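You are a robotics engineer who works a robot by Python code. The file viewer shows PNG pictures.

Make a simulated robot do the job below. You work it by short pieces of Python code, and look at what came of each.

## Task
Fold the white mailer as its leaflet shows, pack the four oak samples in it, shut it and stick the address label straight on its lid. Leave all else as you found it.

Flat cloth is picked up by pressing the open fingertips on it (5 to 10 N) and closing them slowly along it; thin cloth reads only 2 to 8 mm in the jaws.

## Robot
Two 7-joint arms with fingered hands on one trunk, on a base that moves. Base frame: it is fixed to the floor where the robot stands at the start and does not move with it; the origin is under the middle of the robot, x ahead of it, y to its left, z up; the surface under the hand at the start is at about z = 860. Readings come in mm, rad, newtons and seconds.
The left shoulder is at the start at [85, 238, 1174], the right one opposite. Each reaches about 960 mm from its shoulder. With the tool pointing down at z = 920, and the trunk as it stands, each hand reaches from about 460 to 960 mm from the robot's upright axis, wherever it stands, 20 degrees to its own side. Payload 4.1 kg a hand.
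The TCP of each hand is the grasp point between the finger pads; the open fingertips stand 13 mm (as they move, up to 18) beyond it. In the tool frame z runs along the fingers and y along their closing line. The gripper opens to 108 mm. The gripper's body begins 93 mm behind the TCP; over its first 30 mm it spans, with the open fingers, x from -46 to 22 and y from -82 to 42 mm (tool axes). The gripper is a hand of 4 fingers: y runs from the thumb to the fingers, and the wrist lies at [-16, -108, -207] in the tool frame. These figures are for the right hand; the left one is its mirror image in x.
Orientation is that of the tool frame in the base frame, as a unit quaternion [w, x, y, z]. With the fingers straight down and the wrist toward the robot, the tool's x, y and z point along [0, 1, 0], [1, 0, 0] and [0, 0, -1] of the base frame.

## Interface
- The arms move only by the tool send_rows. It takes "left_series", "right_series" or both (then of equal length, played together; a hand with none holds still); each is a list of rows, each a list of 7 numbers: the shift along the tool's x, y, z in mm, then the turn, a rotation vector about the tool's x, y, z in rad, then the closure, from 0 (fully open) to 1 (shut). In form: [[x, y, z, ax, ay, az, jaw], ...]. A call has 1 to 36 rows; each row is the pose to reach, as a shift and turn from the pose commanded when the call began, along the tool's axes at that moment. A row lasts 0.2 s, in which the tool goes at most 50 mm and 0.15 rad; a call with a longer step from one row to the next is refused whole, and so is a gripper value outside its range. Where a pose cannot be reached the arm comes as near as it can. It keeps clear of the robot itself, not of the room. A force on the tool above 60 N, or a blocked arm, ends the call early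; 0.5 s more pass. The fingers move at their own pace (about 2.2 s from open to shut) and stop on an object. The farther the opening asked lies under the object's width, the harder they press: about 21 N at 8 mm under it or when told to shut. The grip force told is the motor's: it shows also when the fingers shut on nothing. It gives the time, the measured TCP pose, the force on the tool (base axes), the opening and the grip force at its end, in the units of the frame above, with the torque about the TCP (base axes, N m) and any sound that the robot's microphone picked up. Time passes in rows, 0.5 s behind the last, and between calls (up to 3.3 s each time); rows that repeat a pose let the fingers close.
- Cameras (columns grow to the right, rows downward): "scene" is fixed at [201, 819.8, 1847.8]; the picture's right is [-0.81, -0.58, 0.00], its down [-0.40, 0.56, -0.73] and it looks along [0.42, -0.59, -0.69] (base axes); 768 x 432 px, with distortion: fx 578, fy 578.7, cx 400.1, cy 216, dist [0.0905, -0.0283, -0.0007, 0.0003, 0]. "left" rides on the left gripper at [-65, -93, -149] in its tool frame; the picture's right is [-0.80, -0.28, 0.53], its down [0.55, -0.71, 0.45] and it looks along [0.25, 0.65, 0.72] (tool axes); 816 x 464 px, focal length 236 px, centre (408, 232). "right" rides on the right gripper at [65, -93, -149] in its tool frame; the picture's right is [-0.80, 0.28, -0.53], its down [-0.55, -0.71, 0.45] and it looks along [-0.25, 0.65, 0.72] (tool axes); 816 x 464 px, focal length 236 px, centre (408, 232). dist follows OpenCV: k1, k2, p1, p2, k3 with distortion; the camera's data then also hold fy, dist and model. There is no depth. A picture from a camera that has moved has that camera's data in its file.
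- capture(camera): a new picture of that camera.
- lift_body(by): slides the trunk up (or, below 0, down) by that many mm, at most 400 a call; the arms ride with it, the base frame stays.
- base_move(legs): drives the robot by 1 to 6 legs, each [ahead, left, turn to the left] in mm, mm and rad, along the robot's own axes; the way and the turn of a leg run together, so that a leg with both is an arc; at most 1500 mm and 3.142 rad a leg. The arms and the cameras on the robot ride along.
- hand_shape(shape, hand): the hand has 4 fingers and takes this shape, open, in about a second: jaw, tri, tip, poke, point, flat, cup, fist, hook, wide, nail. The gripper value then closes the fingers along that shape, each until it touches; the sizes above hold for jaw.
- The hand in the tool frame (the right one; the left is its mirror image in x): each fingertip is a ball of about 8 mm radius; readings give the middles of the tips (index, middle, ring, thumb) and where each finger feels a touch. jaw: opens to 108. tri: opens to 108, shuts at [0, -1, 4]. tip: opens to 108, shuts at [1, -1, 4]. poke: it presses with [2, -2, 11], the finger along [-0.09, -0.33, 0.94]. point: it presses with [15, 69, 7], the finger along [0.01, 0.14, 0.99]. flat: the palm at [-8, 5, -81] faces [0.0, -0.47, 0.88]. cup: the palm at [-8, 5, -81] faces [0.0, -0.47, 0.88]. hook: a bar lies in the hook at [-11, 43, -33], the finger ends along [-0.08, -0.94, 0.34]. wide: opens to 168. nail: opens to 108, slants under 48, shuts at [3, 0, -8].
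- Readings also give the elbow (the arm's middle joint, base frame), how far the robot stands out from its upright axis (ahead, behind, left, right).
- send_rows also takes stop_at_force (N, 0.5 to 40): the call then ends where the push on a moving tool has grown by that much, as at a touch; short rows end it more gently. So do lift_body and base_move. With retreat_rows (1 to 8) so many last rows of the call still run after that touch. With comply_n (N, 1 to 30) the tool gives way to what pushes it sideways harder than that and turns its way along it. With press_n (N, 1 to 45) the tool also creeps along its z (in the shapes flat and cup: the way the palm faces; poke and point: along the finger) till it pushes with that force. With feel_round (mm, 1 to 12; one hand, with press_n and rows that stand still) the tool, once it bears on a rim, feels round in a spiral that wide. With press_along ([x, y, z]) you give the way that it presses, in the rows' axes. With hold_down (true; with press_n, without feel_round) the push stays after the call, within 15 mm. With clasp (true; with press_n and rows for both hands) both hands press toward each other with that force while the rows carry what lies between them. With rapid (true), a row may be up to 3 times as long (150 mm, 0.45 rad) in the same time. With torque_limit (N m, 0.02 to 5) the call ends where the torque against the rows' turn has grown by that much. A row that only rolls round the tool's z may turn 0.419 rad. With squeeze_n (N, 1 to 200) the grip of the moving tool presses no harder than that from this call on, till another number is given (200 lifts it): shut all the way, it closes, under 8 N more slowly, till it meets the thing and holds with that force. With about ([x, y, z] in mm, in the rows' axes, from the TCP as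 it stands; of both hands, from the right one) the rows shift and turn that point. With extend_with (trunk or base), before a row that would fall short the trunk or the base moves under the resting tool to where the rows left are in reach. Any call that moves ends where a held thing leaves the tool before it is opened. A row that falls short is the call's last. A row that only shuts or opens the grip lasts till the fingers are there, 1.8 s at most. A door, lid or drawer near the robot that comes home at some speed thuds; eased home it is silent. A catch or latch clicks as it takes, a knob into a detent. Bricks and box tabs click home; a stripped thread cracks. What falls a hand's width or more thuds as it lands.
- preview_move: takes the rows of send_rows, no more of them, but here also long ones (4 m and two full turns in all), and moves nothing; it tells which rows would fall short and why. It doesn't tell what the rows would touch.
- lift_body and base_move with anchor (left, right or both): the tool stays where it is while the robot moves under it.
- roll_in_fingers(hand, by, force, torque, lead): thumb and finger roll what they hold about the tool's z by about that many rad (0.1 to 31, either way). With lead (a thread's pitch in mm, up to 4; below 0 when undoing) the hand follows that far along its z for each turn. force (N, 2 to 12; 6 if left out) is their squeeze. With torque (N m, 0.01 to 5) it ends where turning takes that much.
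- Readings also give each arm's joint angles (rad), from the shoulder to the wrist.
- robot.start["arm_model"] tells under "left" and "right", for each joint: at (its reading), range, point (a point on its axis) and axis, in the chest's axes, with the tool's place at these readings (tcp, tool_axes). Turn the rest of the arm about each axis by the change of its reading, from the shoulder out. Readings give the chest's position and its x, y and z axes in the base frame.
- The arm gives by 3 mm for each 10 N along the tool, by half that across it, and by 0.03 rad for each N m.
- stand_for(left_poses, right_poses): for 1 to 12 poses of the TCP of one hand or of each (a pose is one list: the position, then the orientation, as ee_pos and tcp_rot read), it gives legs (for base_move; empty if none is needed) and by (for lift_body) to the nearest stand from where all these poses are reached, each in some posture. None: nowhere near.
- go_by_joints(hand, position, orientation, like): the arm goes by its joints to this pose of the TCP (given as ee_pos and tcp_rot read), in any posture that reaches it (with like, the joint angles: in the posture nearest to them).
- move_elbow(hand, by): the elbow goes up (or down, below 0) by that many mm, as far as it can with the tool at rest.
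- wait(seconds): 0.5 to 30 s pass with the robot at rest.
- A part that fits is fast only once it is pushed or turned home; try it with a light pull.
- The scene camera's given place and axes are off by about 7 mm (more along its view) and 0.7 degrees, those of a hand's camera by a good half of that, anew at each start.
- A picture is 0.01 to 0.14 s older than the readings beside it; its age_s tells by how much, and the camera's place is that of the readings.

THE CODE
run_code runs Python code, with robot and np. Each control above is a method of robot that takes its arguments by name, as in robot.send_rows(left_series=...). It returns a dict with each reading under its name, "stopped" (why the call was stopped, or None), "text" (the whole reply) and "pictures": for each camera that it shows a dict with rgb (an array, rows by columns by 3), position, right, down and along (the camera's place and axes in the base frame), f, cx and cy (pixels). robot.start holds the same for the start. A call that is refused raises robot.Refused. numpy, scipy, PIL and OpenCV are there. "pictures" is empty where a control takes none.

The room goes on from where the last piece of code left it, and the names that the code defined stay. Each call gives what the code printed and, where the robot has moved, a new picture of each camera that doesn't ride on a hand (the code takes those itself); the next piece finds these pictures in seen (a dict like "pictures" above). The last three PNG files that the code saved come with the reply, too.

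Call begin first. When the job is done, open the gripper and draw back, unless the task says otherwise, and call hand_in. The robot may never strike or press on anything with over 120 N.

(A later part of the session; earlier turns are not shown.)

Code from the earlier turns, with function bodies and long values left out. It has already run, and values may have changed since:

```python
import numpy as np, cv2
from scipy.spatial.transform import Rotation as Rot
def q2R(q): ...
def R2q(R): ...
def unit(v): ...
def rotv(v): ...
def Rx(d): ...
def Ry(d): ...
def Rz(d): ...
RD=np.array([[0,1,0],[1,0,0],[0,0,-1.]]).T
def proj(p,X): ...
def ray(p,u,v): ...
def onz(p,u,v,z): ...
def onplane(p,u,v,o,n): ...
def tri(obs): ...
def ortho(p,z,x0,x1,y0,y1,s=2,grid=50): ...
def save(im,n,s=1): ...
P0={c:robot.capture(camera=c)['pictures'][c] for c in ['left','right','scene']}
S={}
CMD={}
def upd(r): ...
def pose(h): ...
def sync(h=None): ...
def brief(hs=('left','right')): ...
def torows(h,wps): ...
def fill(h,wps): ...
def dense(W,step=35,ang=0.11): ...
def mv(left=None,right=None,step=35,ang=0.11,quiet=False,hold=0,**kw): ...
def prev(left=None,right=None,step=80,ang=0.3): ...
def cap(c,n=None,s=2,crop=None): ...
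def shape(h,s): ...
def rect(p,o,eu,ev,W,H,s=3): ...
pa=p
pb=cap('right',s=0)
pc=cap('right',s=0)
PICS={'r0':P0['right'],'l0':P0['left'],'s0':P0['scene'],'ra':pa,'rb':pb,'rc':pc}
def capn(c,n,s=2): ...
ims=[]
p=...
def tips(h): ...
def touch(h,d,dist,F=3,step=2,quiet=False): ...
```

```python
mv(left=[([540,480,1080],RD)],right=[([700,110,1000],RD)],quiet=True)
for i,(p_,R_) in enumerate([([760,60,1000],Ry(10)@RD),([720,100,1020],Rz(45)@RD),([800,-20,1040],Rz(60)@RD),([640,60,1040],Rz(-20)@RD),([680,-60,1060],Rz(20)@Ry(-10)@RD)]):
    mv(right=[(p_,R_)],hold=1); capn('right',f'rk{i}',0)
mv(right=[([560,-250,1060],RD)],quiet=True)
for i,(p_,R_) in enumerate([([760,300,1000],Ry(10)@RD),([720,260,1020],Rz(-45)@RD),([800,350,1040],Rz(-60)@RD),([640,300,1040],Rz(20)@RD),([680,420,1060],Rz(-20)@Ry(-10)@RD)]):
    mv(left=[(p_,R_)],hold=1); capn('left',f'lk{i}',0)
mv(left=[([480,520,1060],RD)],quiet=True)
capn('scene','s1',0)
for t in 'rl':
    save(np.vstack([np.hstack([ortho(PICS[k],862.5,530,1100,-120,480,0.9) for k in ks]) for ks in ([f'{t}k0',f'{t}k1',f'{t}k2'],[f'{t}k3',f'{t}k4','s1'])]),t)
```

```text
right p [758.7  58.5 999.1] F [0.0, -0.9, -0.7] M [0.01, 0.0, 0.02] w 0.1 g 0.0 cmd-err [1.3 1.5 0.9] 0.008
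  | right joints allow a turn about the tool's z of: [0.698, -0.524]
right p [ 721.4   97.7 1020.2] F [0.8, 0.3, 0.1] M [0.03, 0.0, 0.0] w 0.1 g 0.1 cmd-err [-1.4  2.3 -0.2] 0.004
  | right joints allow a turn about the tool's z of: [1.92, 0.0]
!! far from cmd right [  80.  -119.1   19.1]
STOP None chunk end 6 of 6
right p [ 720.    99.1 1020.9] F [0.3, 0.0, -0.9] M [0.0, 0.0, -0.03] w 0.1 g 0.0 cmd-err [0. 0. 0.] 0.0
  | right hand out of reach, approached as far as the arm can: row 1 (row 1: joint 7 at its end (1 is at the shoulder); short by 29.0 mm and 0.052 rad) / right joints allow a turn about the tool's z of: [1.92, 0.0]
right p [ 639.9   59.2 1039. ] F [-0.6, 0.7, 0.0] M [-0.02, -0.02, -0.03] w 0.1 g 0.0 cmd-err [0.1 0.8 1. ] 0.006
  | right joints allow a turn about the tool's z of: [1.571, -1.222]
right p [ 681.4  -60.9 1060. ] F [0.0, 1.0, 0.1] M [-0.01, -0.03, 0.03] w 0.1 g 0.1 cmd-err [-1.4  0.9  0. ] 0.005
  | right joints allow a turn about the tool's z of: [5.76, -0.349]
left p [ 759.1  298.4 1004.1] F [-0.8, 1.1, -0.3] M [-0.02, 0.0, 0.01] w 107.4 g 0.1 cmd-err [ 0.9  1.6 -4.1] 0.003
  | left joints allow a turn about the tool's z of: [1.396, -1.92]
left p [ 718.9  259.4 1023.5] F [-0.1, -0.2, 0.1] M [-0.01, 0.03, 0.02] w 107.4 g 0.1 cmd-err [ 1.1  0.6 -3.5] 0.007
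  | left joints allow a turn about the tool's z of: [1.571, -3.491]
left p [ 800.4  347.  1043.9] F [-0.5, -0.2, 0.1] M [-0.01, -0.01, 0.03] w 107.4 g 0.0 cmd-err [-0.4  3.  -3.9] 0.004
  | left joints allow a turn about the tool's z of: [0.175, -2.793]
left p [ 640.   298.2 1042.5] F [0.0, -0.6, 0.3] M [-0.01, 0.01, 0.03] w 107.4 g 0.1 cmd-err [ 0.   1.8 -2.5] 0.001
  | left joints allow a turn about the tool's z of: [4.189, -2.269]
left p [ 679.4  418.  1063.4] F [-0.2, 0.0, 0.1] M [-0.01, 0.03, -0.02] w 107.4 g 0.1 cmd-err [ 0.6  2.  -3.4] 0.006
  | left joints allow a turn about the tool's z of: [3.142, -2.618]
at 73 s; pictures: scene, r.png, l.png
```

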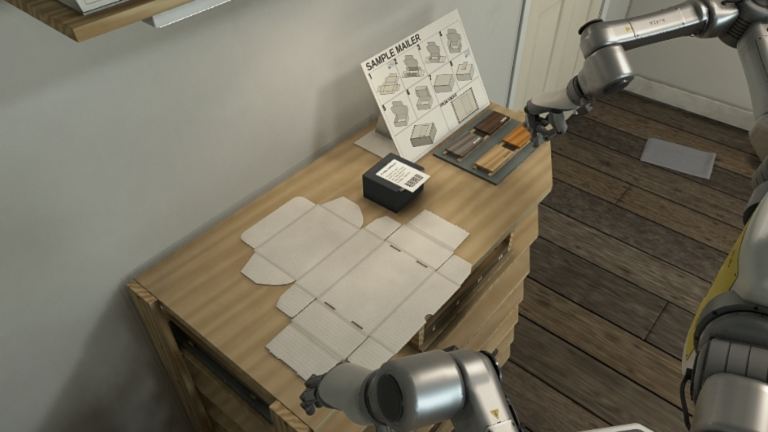

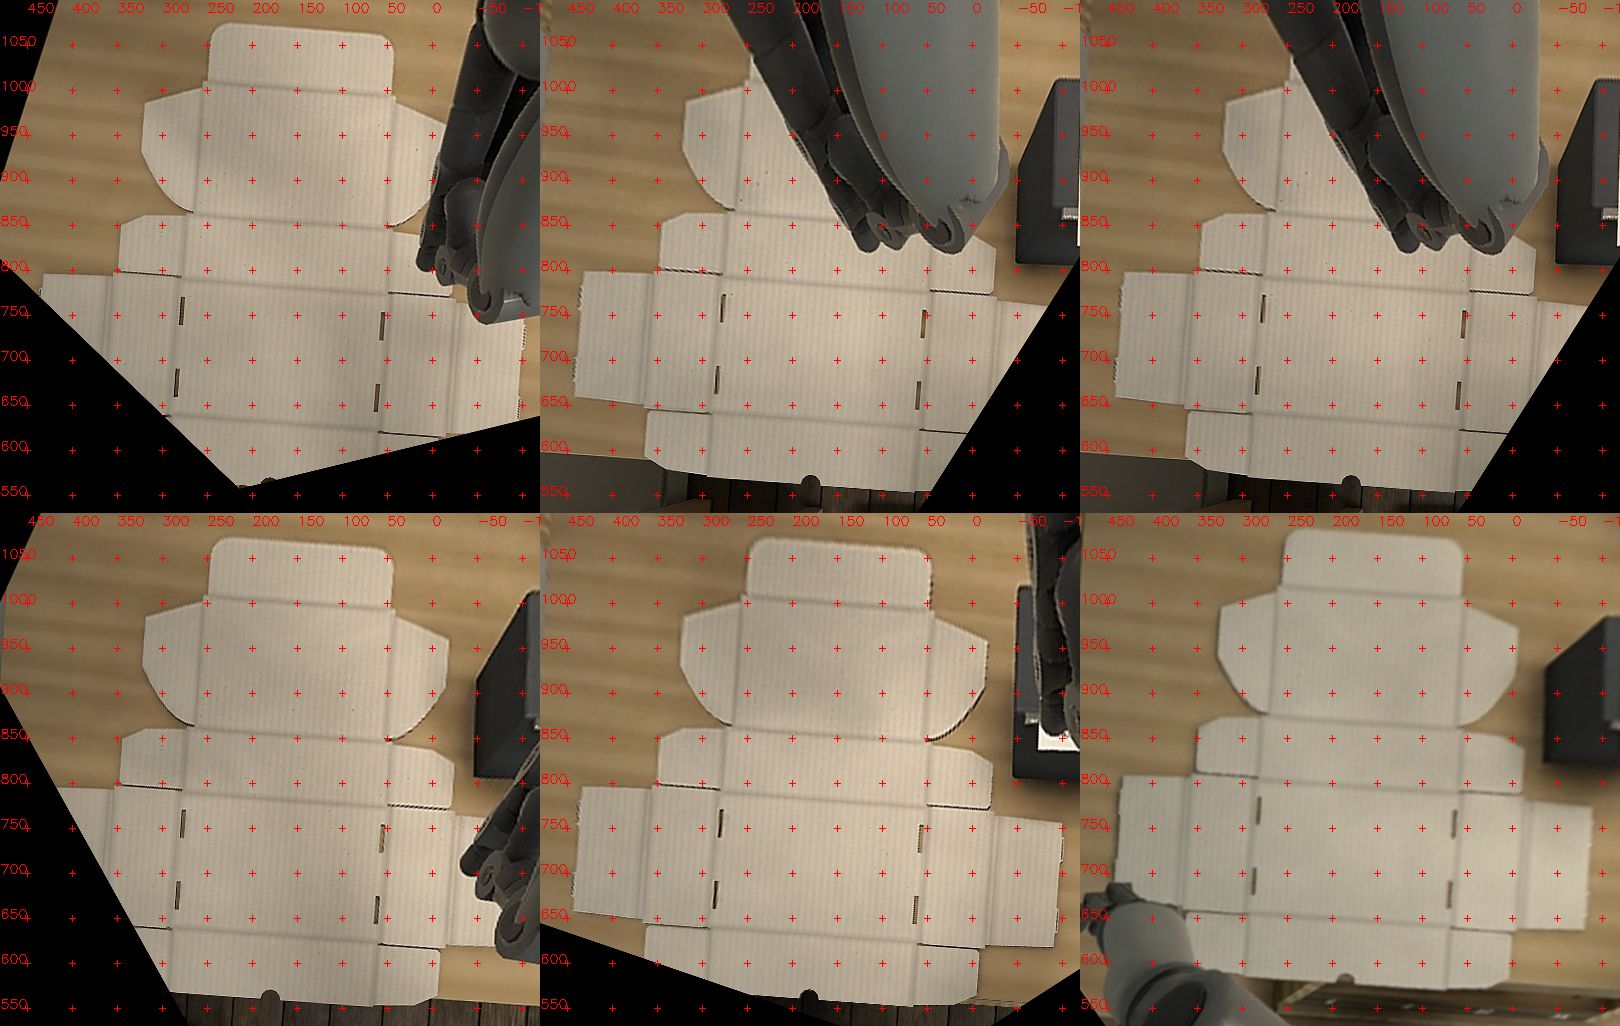

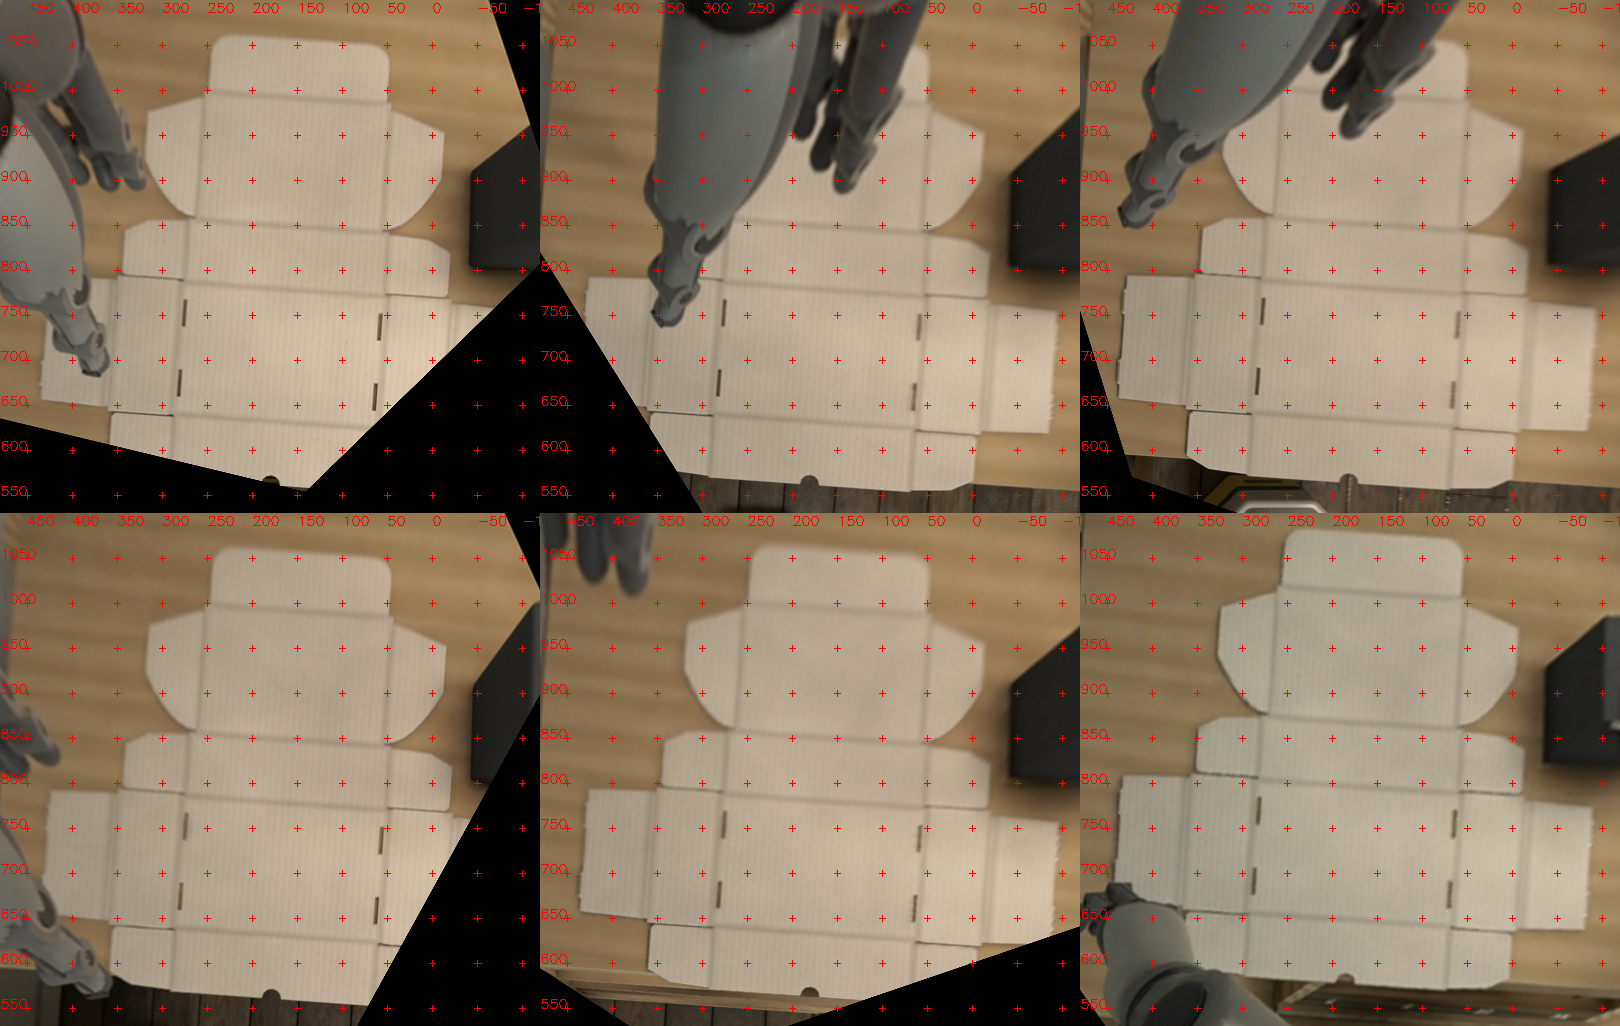

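```python
from scipy.optimize import least_squares
feat=[(755,280),(676,285),(738,55),(660,61),(567,180),(1065,245),(1052,48),(983,322),(955,-13),(1005,254),(993,44),(863,275),(845,45),(855,340),(830,-18),(797,358),(770,-25),(795,432),(657,441),(755,-100),(618,-90),(642,360),(617,-10),(585,355),(560,0)]
def patch(p,x,y,r,s=2):
    im=ortho(p,862.5,x-r,x+r,y-r,y+r,s,0).astype(np.float32)
    g=im[...,2]-0.0*im[...,0]; return cv2.GaussianBlur(g,(0,0),2.0),(im.sum(-1)==0).mean()
def subpix(m):
    _,mx,_,(c,r)=cv2.minMaxLoc(m)
    if 0<c<m.shape[1]-1 and 0<r<m.shape[0]-1:
        dc=0.5*(m[r,c-1]-m[r,c+1])/(m[r,c-1]-2*m[r,c]+m[r,c+1]); dr=0.5*(m[r-1,c]-m[r+1,c])/(m[r-1,c]-2*m[r,c]+m[r+1,c]); return mx,c+dc,r+dr
    return 0,c,r
views=['r0','r2','r3','rk0','rk1','rk3','rk4','l0','lk0','lk1','lk2','lk3','lk4','s1']
obs=[]
for i,(x,y) in enumerate(feat):
    T,_=patch(PICS['rk4'],x,y,22)
    for k in views:
        I,bl=patch(PICS[k],x,y,22+22)
        m=cv2.matchTemplate(I,T,cv2.TM_CCOEFF_NORMED); mx,c,r=subpix(m)
        X=[x+22-r/2,y+22-c/2,862.5]
        _,bl=patch(PICS[k],X[0],X[1],22)
        if mx>(0.8 if i>3 else 0.65) and bl==0: obs.append((k,i,proj(PICS[k],X)[0]))
print(len(obs))
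CAL={'r':np.zeros(6),'l':np.zeros(6),'s':np.zeros(6)}
def corr(p,c):
    A=np.array([p['right'],p['down'],p['along']]).T
    q=dict(p); q['position']=p['position']+A@c[:3]; A2=A@rotv(c[3:]/1000)
    q['right'],q['down'],q['along']=A2.T; return q
def res(v):
    C={'r':v[:6],'l':v[6:12],'s':v[12:18]}; X=v[18:].reshape(-1,3)
    Q={k:corr(PICS[k],C[k[0]]) for k in views}
    e=[proj(Q[k],X[i])[0]-uv for k,i,uv in obs]
    return np.r_[np.ravel(e)/0.5,v[[0,1,2,6,7,8]]/3,v[[3,4,5,9,10,11]]/6,v[12:15]/7,v[15:18]/10,(X[:5,2]-862.5)/0.5,(X[5:,2]-862.5)/3]
v0=np.r_[np.zeros(18),np.array([[x,y,862.5] for x,y in feat]).ravel()]
sol=least_squares(res,v0,loss='soft_l1')
v=sol.x; print(np.round(v[:18].reshape(3,6),2)); print(np.round(v[18:].reshape(-1,3),1))
e=res(v)[:2*len(obs)].reshape(-1,2)*0.5; print(np.median(np.linalg.norm(e,axis=1)),np.percentile(np.linalg.norm(e,axis=1),90))
CAL={'r':v[:6],'l':v[6:12],'s':v[12:18]}
Q={k:corr(PICS[k],CAL[k[0]]) for k in PICS}
save(ortho(Q['rk4'],862.5,530,1100,-120,480,2.4),'a')
save(ortho(Q['rk3'],862.5,530,1100,-120,480,2.4),'b')
```

```text
230
[[-3.33  0.68  5.43 -0.57  2.54 -0.68]
 [-0.59 -2.44 -0.44  2.63 -1.14  3.59]
 [ 0.18  1.84 -3.17  0.21 13.14  2.25]]
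[[ 754.7  274.8  862.6]
 [ 677.3  280.   862.7]
 [ 738.1   54.3  862.6]
 [ 661.2   60.4  862.9]
 [ 570.   177.4  862.5]
 [1057.7  240.2  864.1]
 [1045.9   47.4  863.8]
 [ 977.7  315.   863.8]
 [ 951.2  -12.3  863.6]
 [ 998.6  248.7  864.1]
 [ 988.2   43.3  863.8]
 [ 860.4  270.3  863.3]
 [ 843.5   44.5  862.4]
 [ 852.6  333.   863.5]
 [ 828.6  -17.3  863.2]
 [ 796.   351.2  863. ]
 [ 769.9  -24.3  862.6]
 [ 793.8  423.1  863.5]
 [ 658.8  432.   863.9]
 [ 754.3  -97.6  863.3]
 [ 619.6  -87.8  863.2]
 [ 643.9  353.7  863.1]
 [ 618.4   -9.5  862.8]
 [ 566.1  334.5  854.7]
 [ 562.4   -1.8  860.5]]
0.4328016580460664 0.9155690178241698
at 73 s; pictures: a.png, b.png
```

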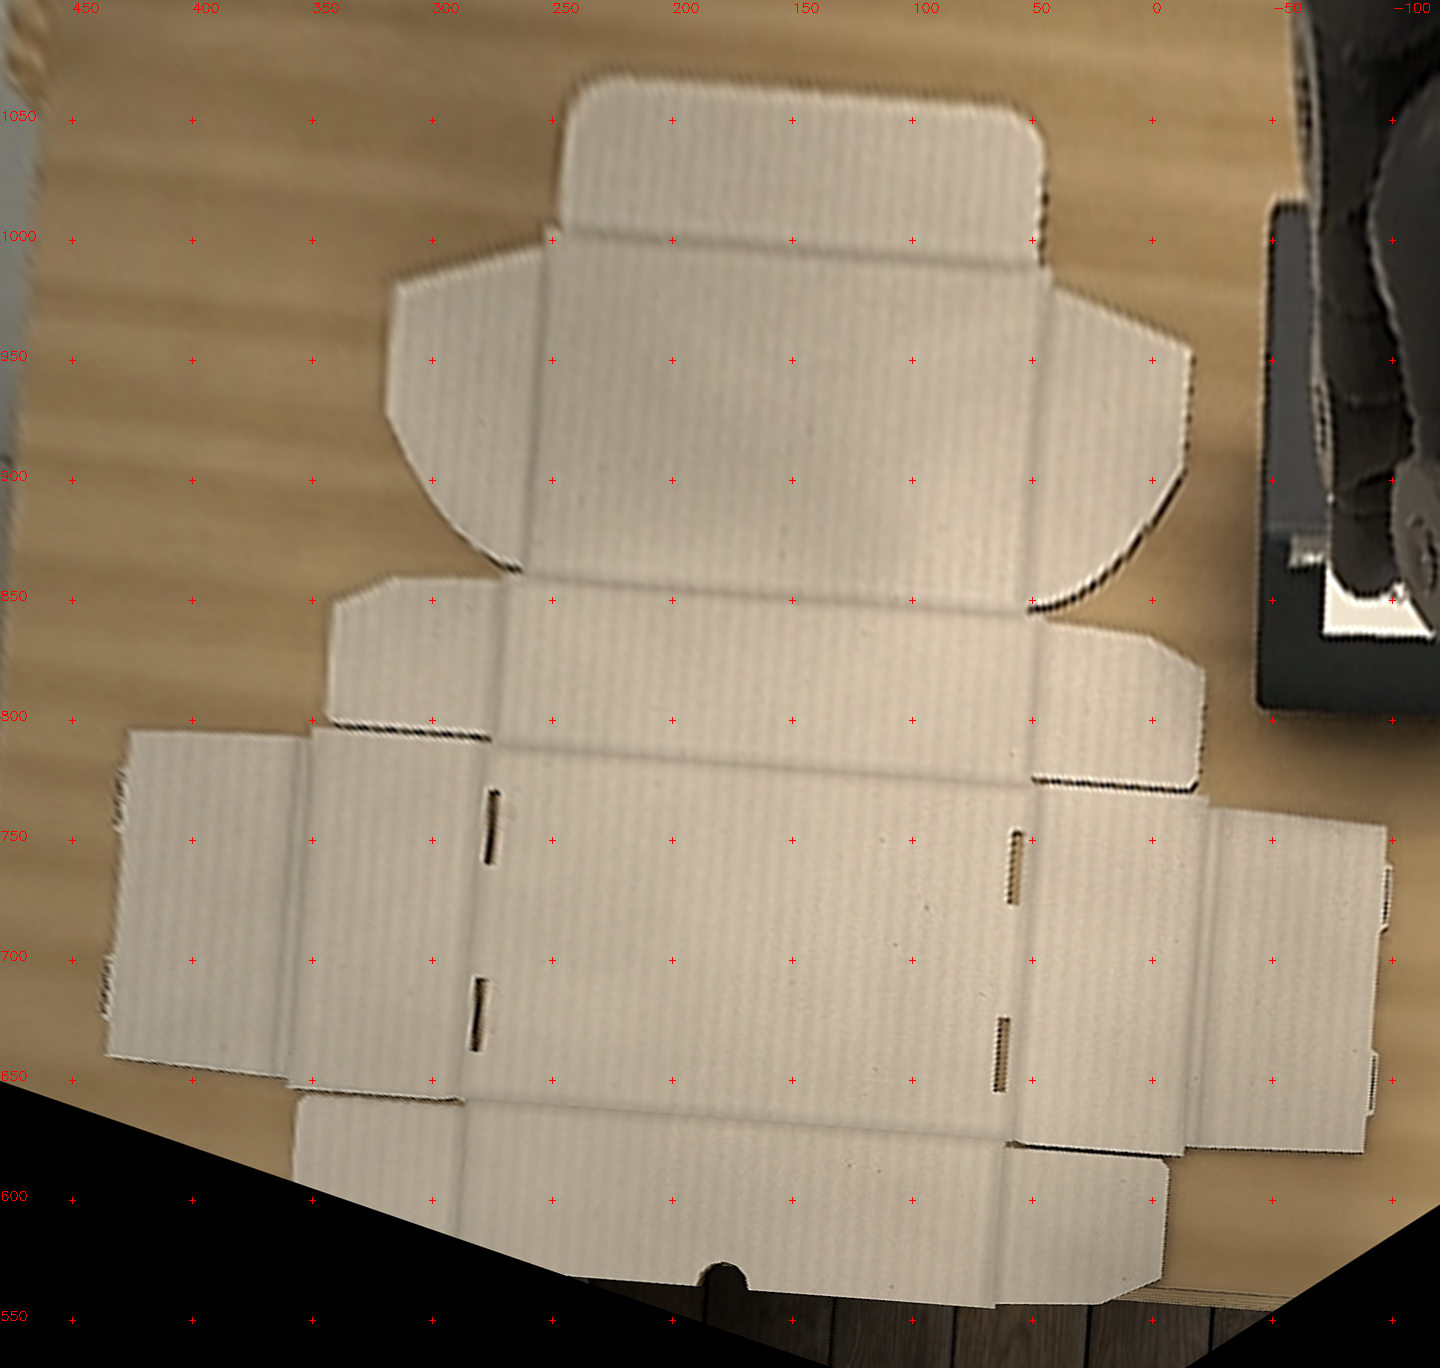

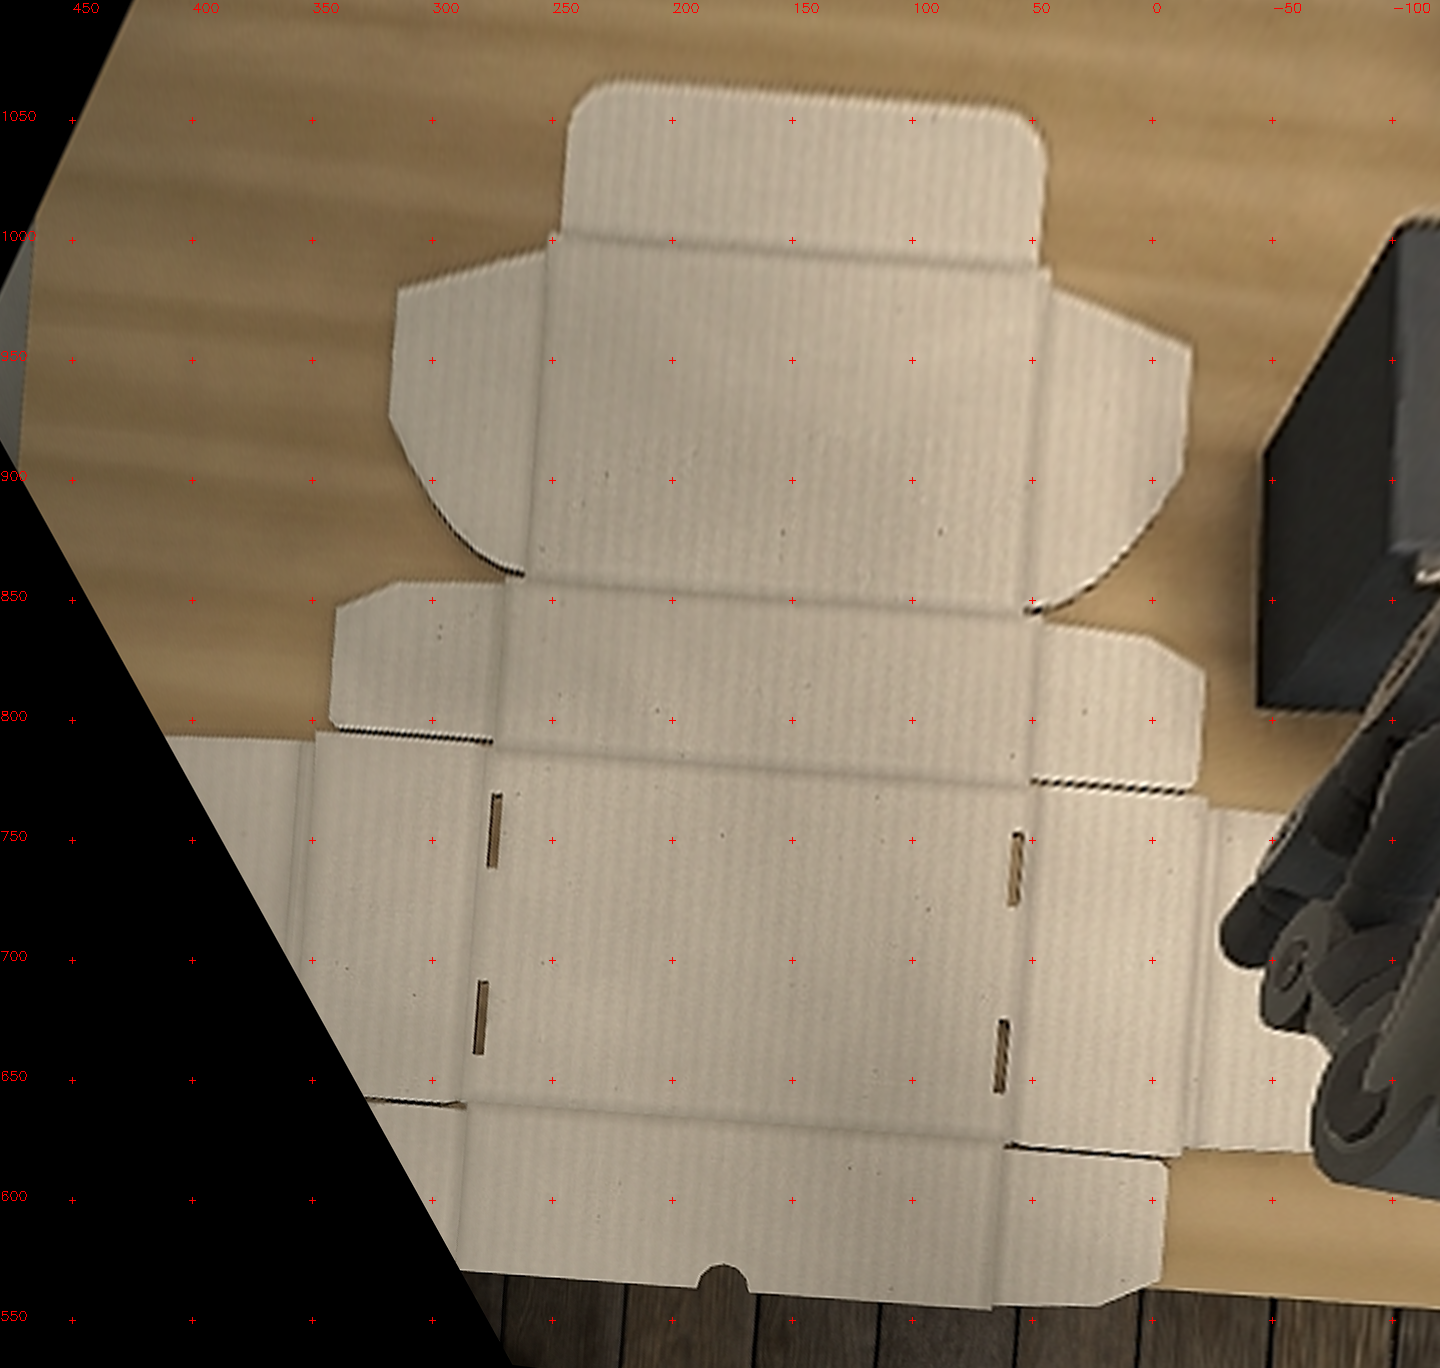

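```python
BOX={'c':np.array([707.5,168.0,860.0]),'a':-4.2}
def B(u,v,w): return BOX['c']+Rz(BOX['a'])@np.array([u,v,w],float)
def Bi(X): return (np.array(X)-BOX['c'])@Rz(BOX['a'])
def BR(R): return Rz(BOX['a'])@R
def orthoB(p,w,u0,u1,v0,v1,s=2,grid=20):
    q=dict(p); A=Rz(BOX['a']); q['position']=Bi(p['position'])
    for k in ('right','down','along'): q[k]=A.T@p[k]
    return ortho(q,w,u0,u1,v0,v1,s,grid)
def capn(c,n=None,s=2,crop=None):
    p=corr(cap(c,n,s,crop),CAL[c[0]]); Q[n or c]=p; return p
save(orthoB(Q['rk3'],2.7,-170,170,-290,20,4),'a')
save(orthoB(Q['rk0'],2.7,60,380,-20,290,4),'b')
```

```text
at 73 s; pictures: a.png, b.png
```

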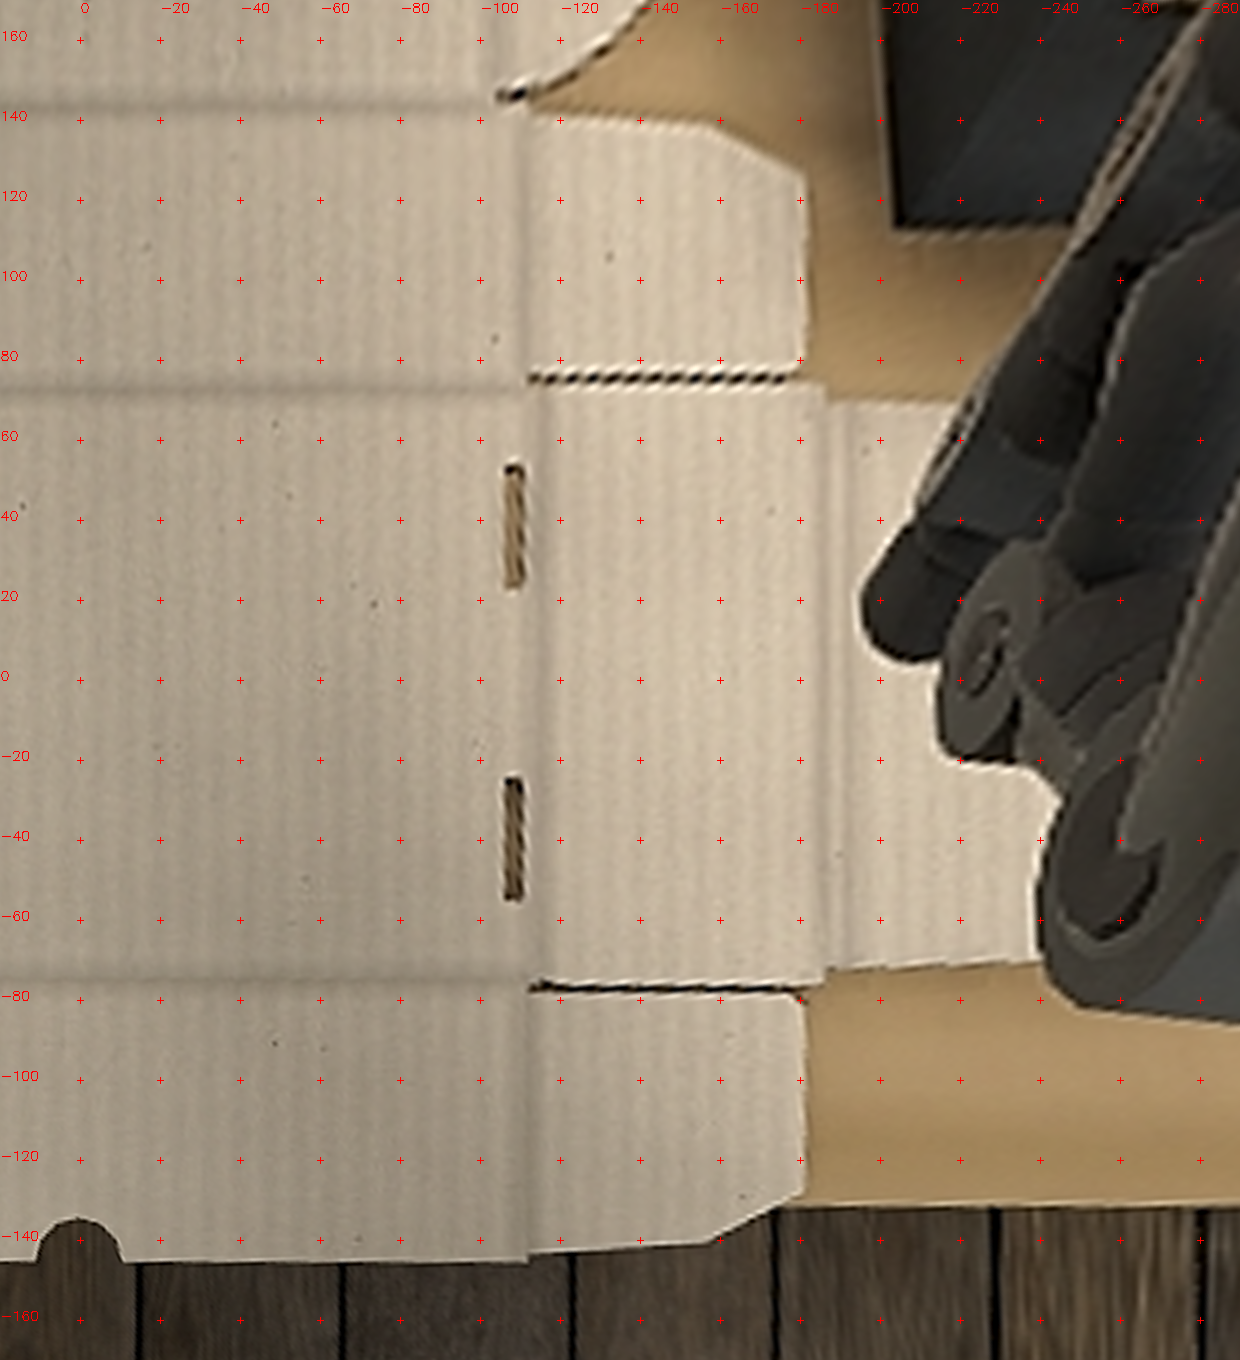

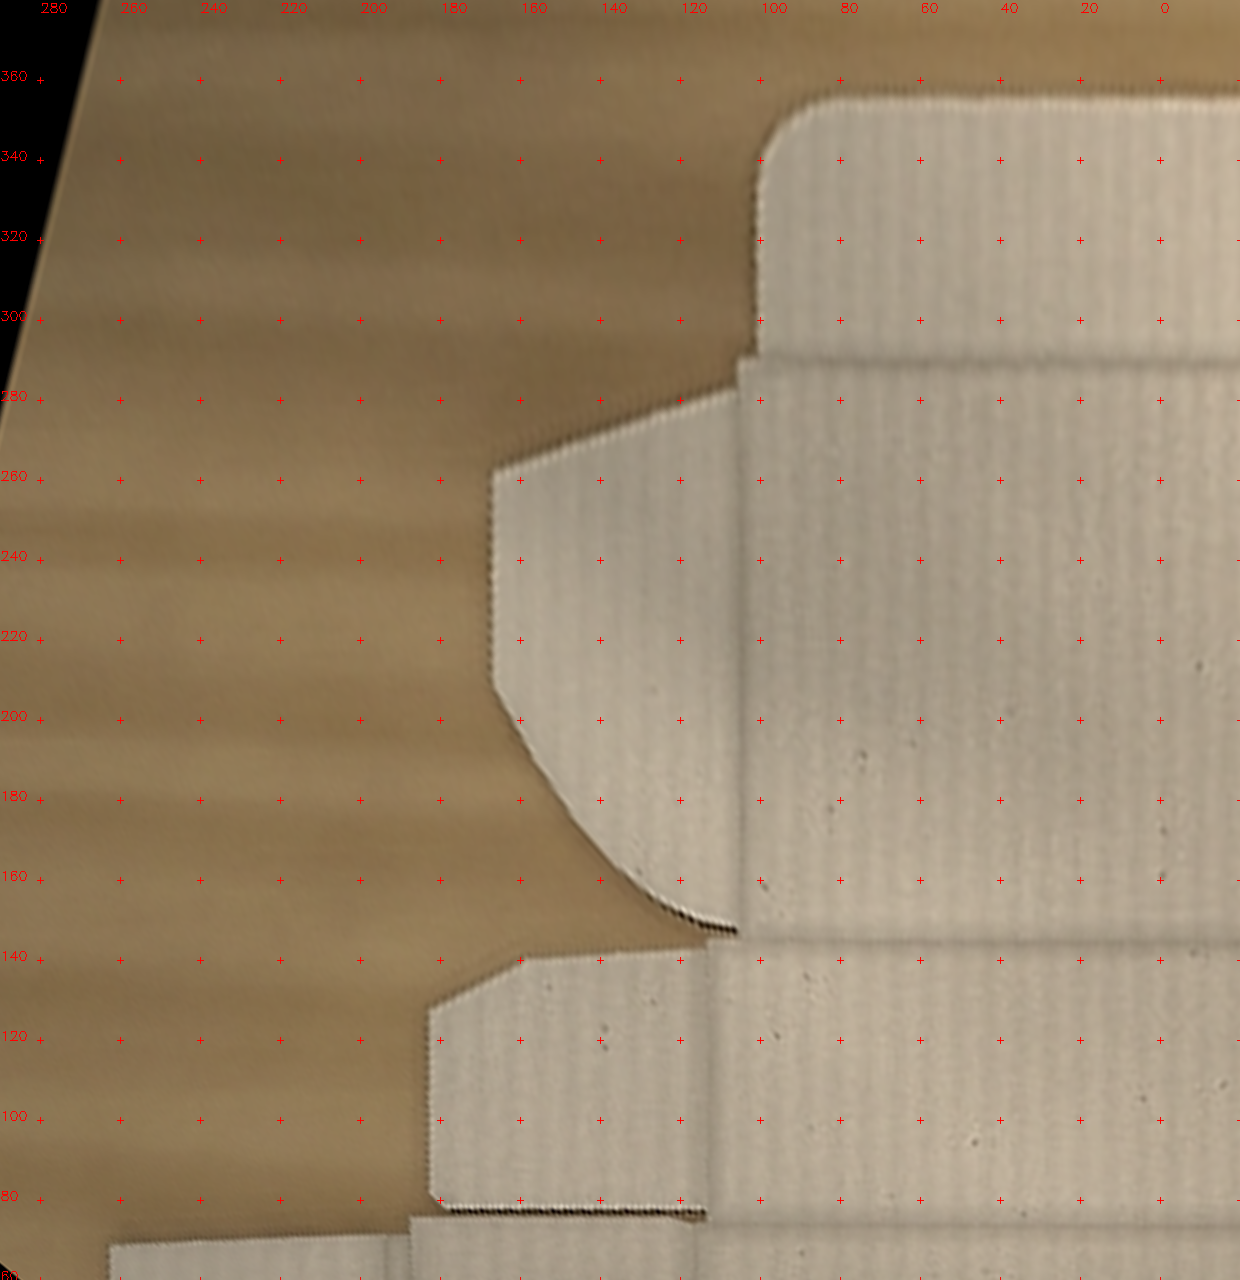

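```python
AM=robot.start['arm_model']
def fk(h,q,full=False):
    m=AM[h]; R=np.eye(3); t=np.zeros(3); pts=[];axs=[]
    for i in range(7):
        a=np.array(m['axis'][i]); a=a/np.linalg.norm(a); p=np.array(m['point'][i])
        pts.append(R@p+t); axs.append(R@a)
        Ri=rotv(a*(q[i]-m['at'][i])); t=R@(p-Ri@p)+t; R=R@Ri
    C=np.array(S['chest axes']).T; c=np.array(S['chest position'])
    P=C@(R@np.array(m['tcp'])+t)+c; RR=C@R@np.array(m['tool_axes']).T
    if full: return P,RR,np.array(pts)@C.T+c,np.array(axs)@C.T
    return P,RR
def ik(h,p,R,q0=None,w=0.3):
    q0=np.array(S[h+'_joint angles'] if q0 is None else q0); rg=np.array(AM[h]['range']); lo,hi=rg[:,0]+0.06,rg[:,1]-0.06
    def f(q):
        P,RR=fk(h,q); return np.r_[(P-p),Rot.from_matrix(RR@R.T).as_rotvec()*300,(q-q0)*w]
    s=least_squares(f,np.clip(q0,lo+1e-3,hi-1e-3),bounds=(lo,hi)); return s.x,np.linalg.norm(s.fun[:3]),np.linalg.norm(s.fun[3:6])/300
for h in ('left','right'):
    print(S[h+'_joint angles'],fk(h,S[h+'_joint angles'])[0],S[h+'_ee_pos'])
q,e1,e2=ik('right',np.array([560,-250,1060]),RD,[0.747,1.283,-0.286,2.381,1.183,-1.686,1.056]); print(q,e1,e2)
r=upd(robot.go_by_joints(hand='right',position=[560,-250,1060],orientation=list(map(float,R2q(RD))),like=list(map(float,q)))); sync('right'); brief(); print(S['right_joint angles'])
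```

```text
[-0.302, 1.508, 0.562, 2.231, 1.354, -1.265, 0.574] [ 475.4458435   516.48481426 1064.98650494] [478.8, 518.8, 1063.4]
[1.655, 1.447, -1.436, 2.063, -1.824, 1.143, -2.061] [ 557.06257304 -253.66228521 1059.84444836] [562.2, -251.3, 1057.8]
[ 0.85768145  1.08330141 -0.51237938  2.39481432  0.99794156 -1.77548118
  1.18598978] 0.00016419728547444423 5.751078652151736e-07
left p [ 479.8  518.8 1064.2] F [-0.3, -0.1, -0.1] M [-0.02, 0.02, 0.0] w 107.4 g 0.0 cmd-err [ 0.2  1.2 -4.2] 0.004
right p [ 558.6 -250.4 1059.2] F [-0.3, 0.3, 0.7] M [0.01, 0.0, 0.01] w 0.1 g 0.1 cmd-err [0. 0. 0.] 0.0
[0.859, 1.105, -0.503, 2.41, 1.019, -1.77, 1.19]
at 77 s; pictures: scene
```

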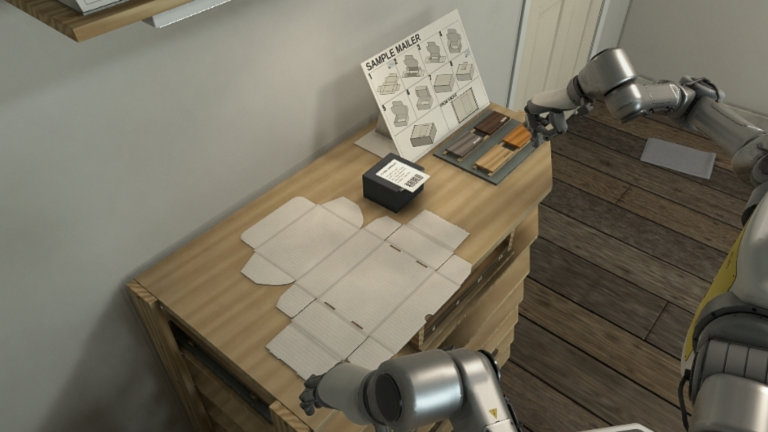

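```python
print(tri([(Q['l0'],1142/2,868/2),(Q['r0'],72/2,706/2),(Q['r3'],125/2,757/2)]))
mv(left=[([480,420,1100],Rz(30)@Ry(25)@RD)],quiet=True)
p=capn('left'); brief()
```

```text
(array([336.91174934, 399.2049275 ,  19.82703732]), [6.1, 0.9, 5.8])
left p [ 478.6  417.5 1104.1] F [-0.1, -0.2, 0.5] M [0.01, -0.03, 0.01] w 107.4 g 0.2 cmd-err [ 1.4  2.5 -4.1] 0.002
right p [ 560.3 -250.9 1061. ] F [0.4, 0.3, 0.6] M [0.01, 0.05, 0.0] w 0.1 g 0.1 cmd-err [-1.7  0.5 -1.8] 0.0
  | left joints allow a turn about the tool's z of: [1.745, -1.571]
at 79 s; pictures: scene, left.png
```

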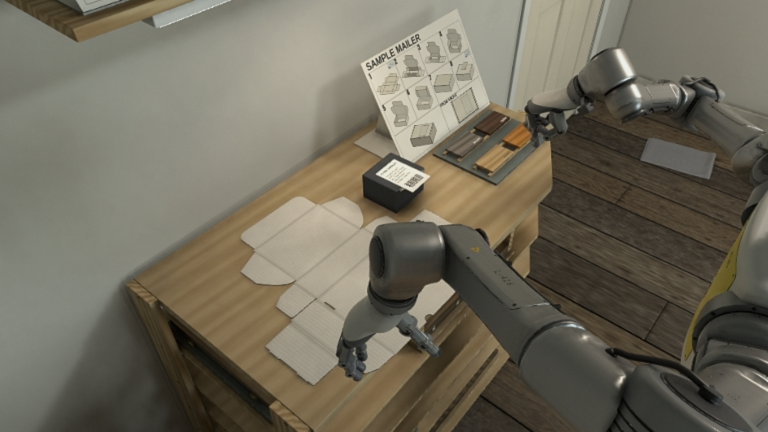

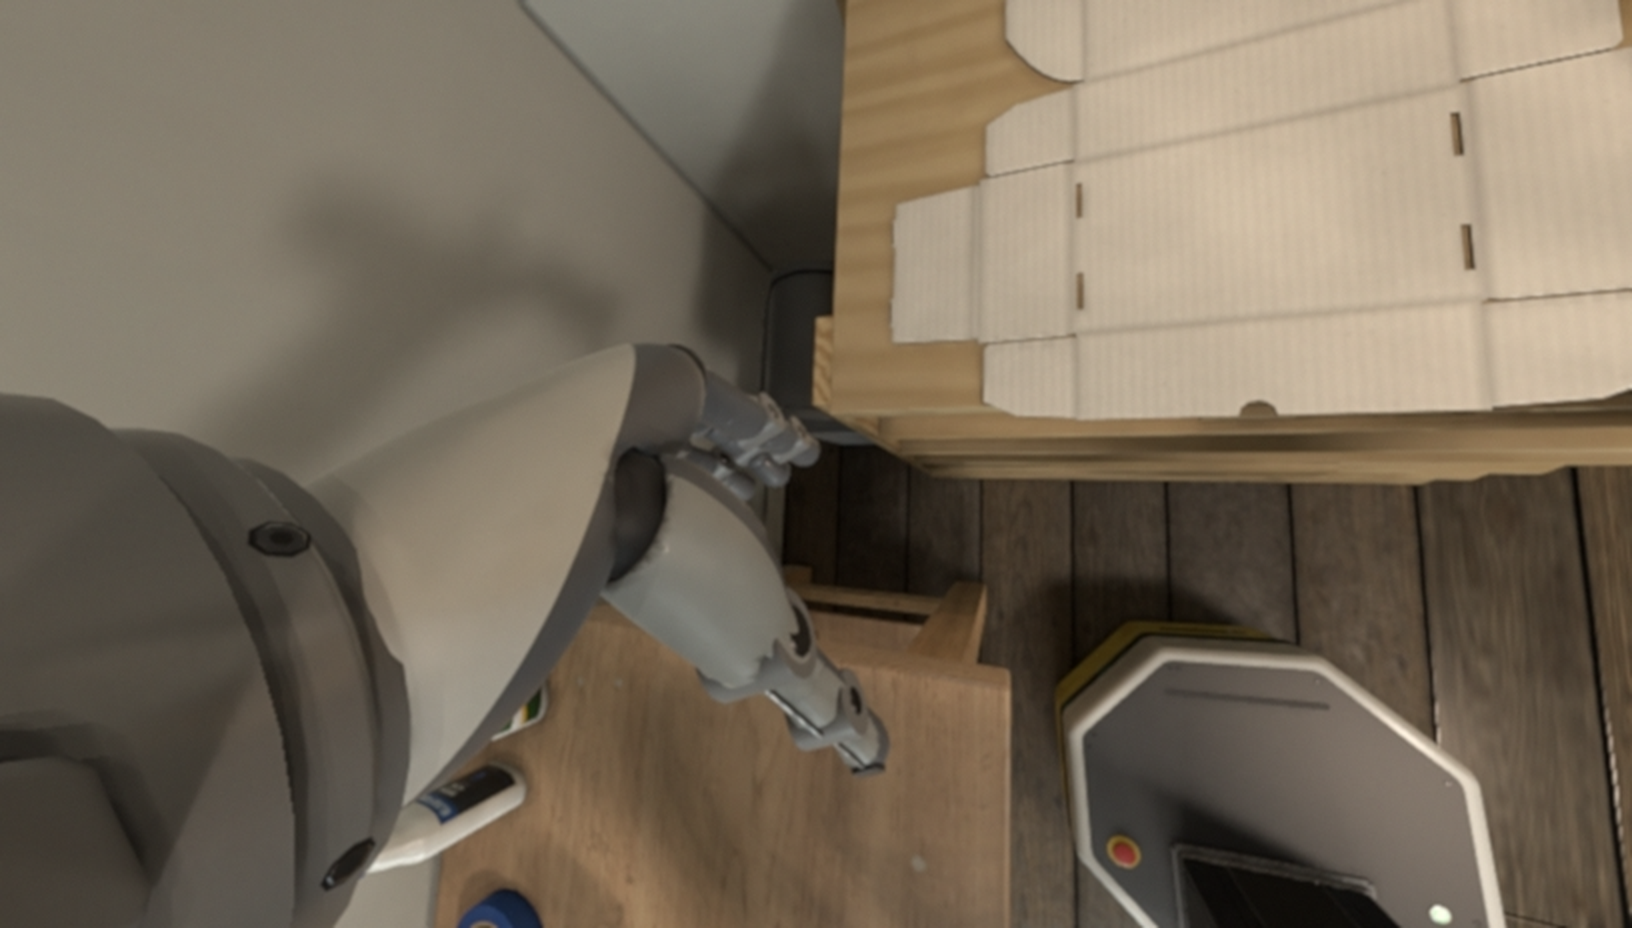

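```python
pA=p
mv(left=[([520,520,1150],Rz(70)@Ry(15)@RD)],quiet=True)
pB=capn('left'); brief()
for z in (600,700,750,800): 
    X=onz(pA,505,337,z); print(z,X,proj(pB,X)*2)
```

```text
left p [ 519.5  517.8 1152.9] F [0.3, 0.1, -1.0] M [0.04, 0.04, 0.02] w 107.4 g 0.0 cmd-err [ 0.5  2.2 -2.9] 0.004
right p [ 560.4 -250.7 1061.3] F [-0.5, 0.5, 0.3] M [0.0, 0.01, 0.01] w 0.1 g 0.0 cmd-err [-1.8  0.3 -2.1] 0.0
  | left joints allow a turn about the tool's z of: [2.793, -1.222]
600 [295.88991992 355.19247632 600.        ] [[990.25547597 815.24198762]]
700 [325.12330256 354.55056756 700.        ] [[996.30400049 832.47155603]]
750 [339.73999387 354.22961317 750.        ] [[1000.1979205   843.56361016]]
800 [354.35668519 353.90865879 800.        ] [[1004.91747127  857.00752076]]
at 81 s; pictures: scene, left.png
```

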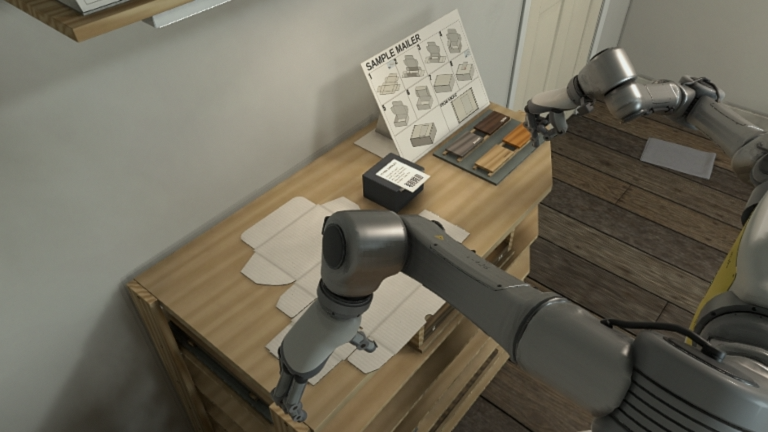

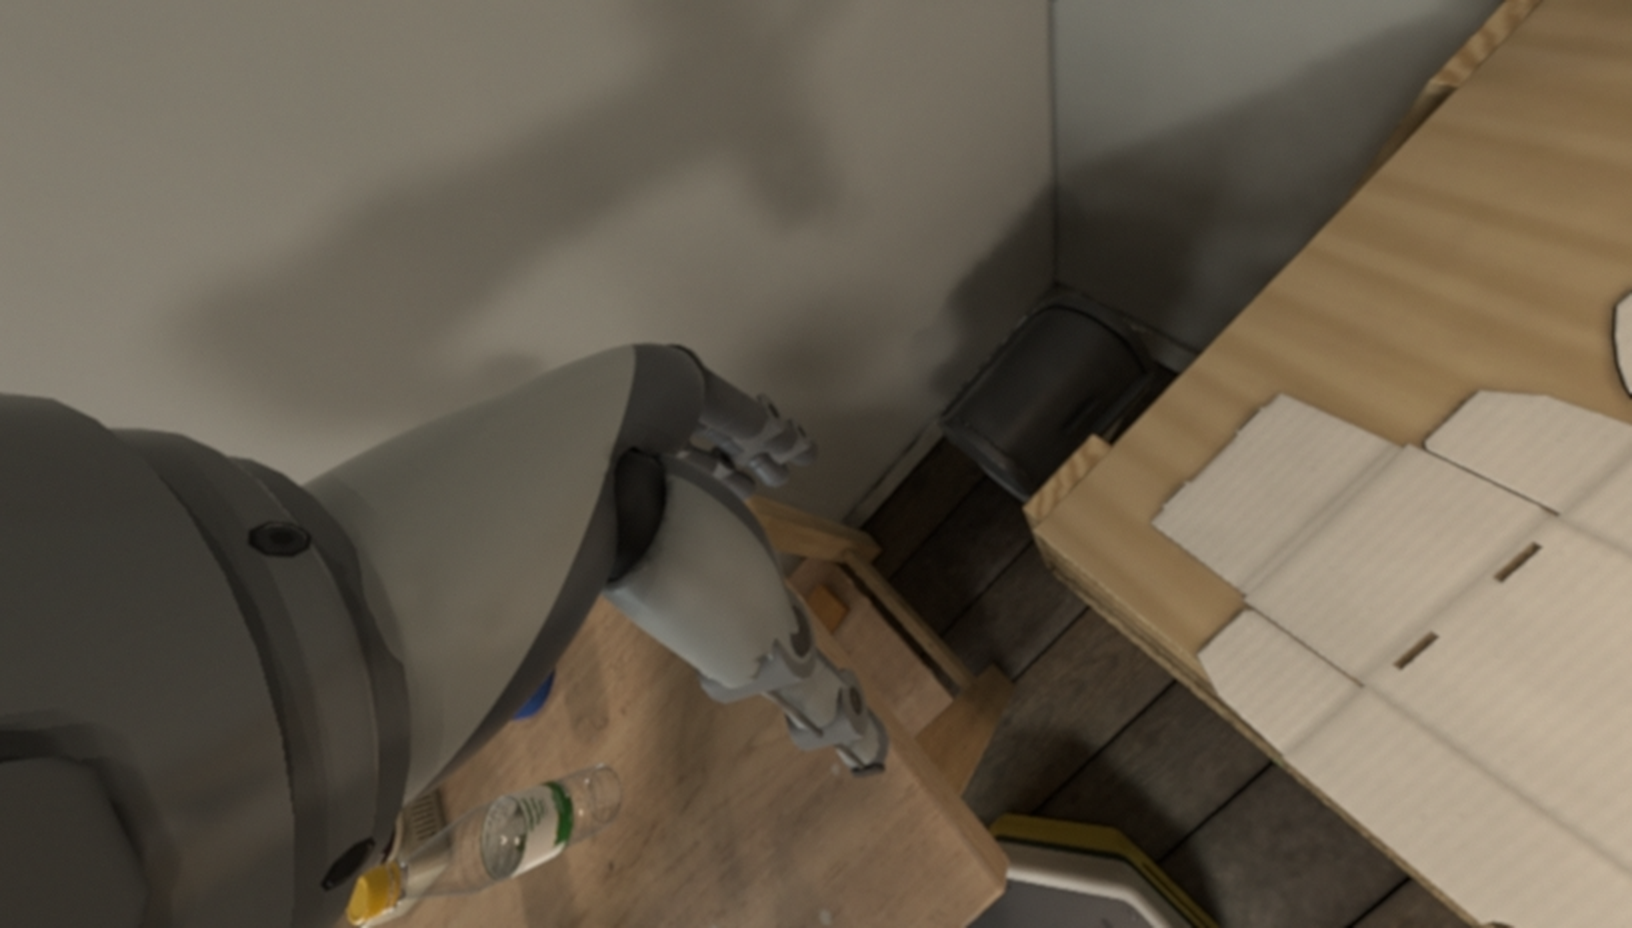

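```python
print(onz(pB,590/2,797/2,810), onz(pA,530/2,700/2,810), onz(pA,500/2,785/2,810))
b=onz(pB,590/2,797/2,810)
for z in (1000,1030,1060,1100): print(z,proj(pB,[b[0],b[1],z])*2)
b=onz(pA,500/2,785/2,810)
for z in (900,950,1000): print(z,proj(pA,[b[0],b[1],z])*2)
print(onz(pB,1057/2,285/2,80), S['left_elbow'])
shape('left','poke'); shape('right','flat')
RL=BR(Rz(-35)@RD)
prev(left=[([560,400,1050],RD),(B(20,70,100),RL),(B(20,70,15),RL)])
RR=BR(Rz(10)@RD)
tipR=np.array([-12.3,110.3,-17.3])
def at(X,R,t): return (np.array(X)-R@np.array(t),R)
prev(right=[at(B(-200,-50,120),RR,tipR),at(B(-170,-50,-15),RR,tipR)])
```

```text
[-14.96558795 714.78633347 810.        ] [273.00338421 945.77787963 810.        ] [161.22448338 993.69634231 810.        ]
1000 [[422.64552551 867.43333771]]
1030 [[384.63421993 883.42286929]]
1060 [[341.79224534 901.44443142]]
1100 [[275.41630219 929.36560441]]
900 [[422.56824604 826.08667165]]
950 [[368.31853459 854.89587963]]
1000 [[302.86407669 889.65534728]]
[1224.68507244  916.59373654   80.        ] [144.5, 512.6, 1430.0]
left poke [[-1.9, 3.3, 3.8], [10.5, -2.7, -46.0], [26.9, -8.0, -52.9], [-6.3, -2.0, -40.4]] None
right flat [[10.6, 99.3, -20.1], [-11.8, 107.3, -14.0], [-34.0, 96.3, -17.1], [14.2, 50.9, -28.3]] None
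left hand would fall short: row 8, 9, 10, 11 (row 8: joint 1, 2 at its end (1 is at the shoulder); short by 20.0 mm and 0.052 rad; another posture of the arm reaches the last pose; with extend_with the robot looks for a place from which the rows are in reach)
left fingertips at the last pose, as now bent (base frame): [[729.0, 232.0, 875.0], [734.0, 244.0, 929.0], [742.0, 260.0, 937.0], [724.0, 232.0, 922.0]]
right hand would fall short: row 2, 3 (row 2: joint 3, 4 at its end (1 is at the shoulder); short by 23.0 mm and 0.017 rad; another posture of the arm reaches the last pose; with extend_with the robot looks for a place from which the rows are in reach)
right fingertips at the last pose, as now bent (base frame): [[524.0, 154.0, 850.0], [535.0, 132.0, 844.0], [526.0, 109.0, 847.0], [476.0, 152.0, 858.0]]
at 84 s; pictures: scene
```

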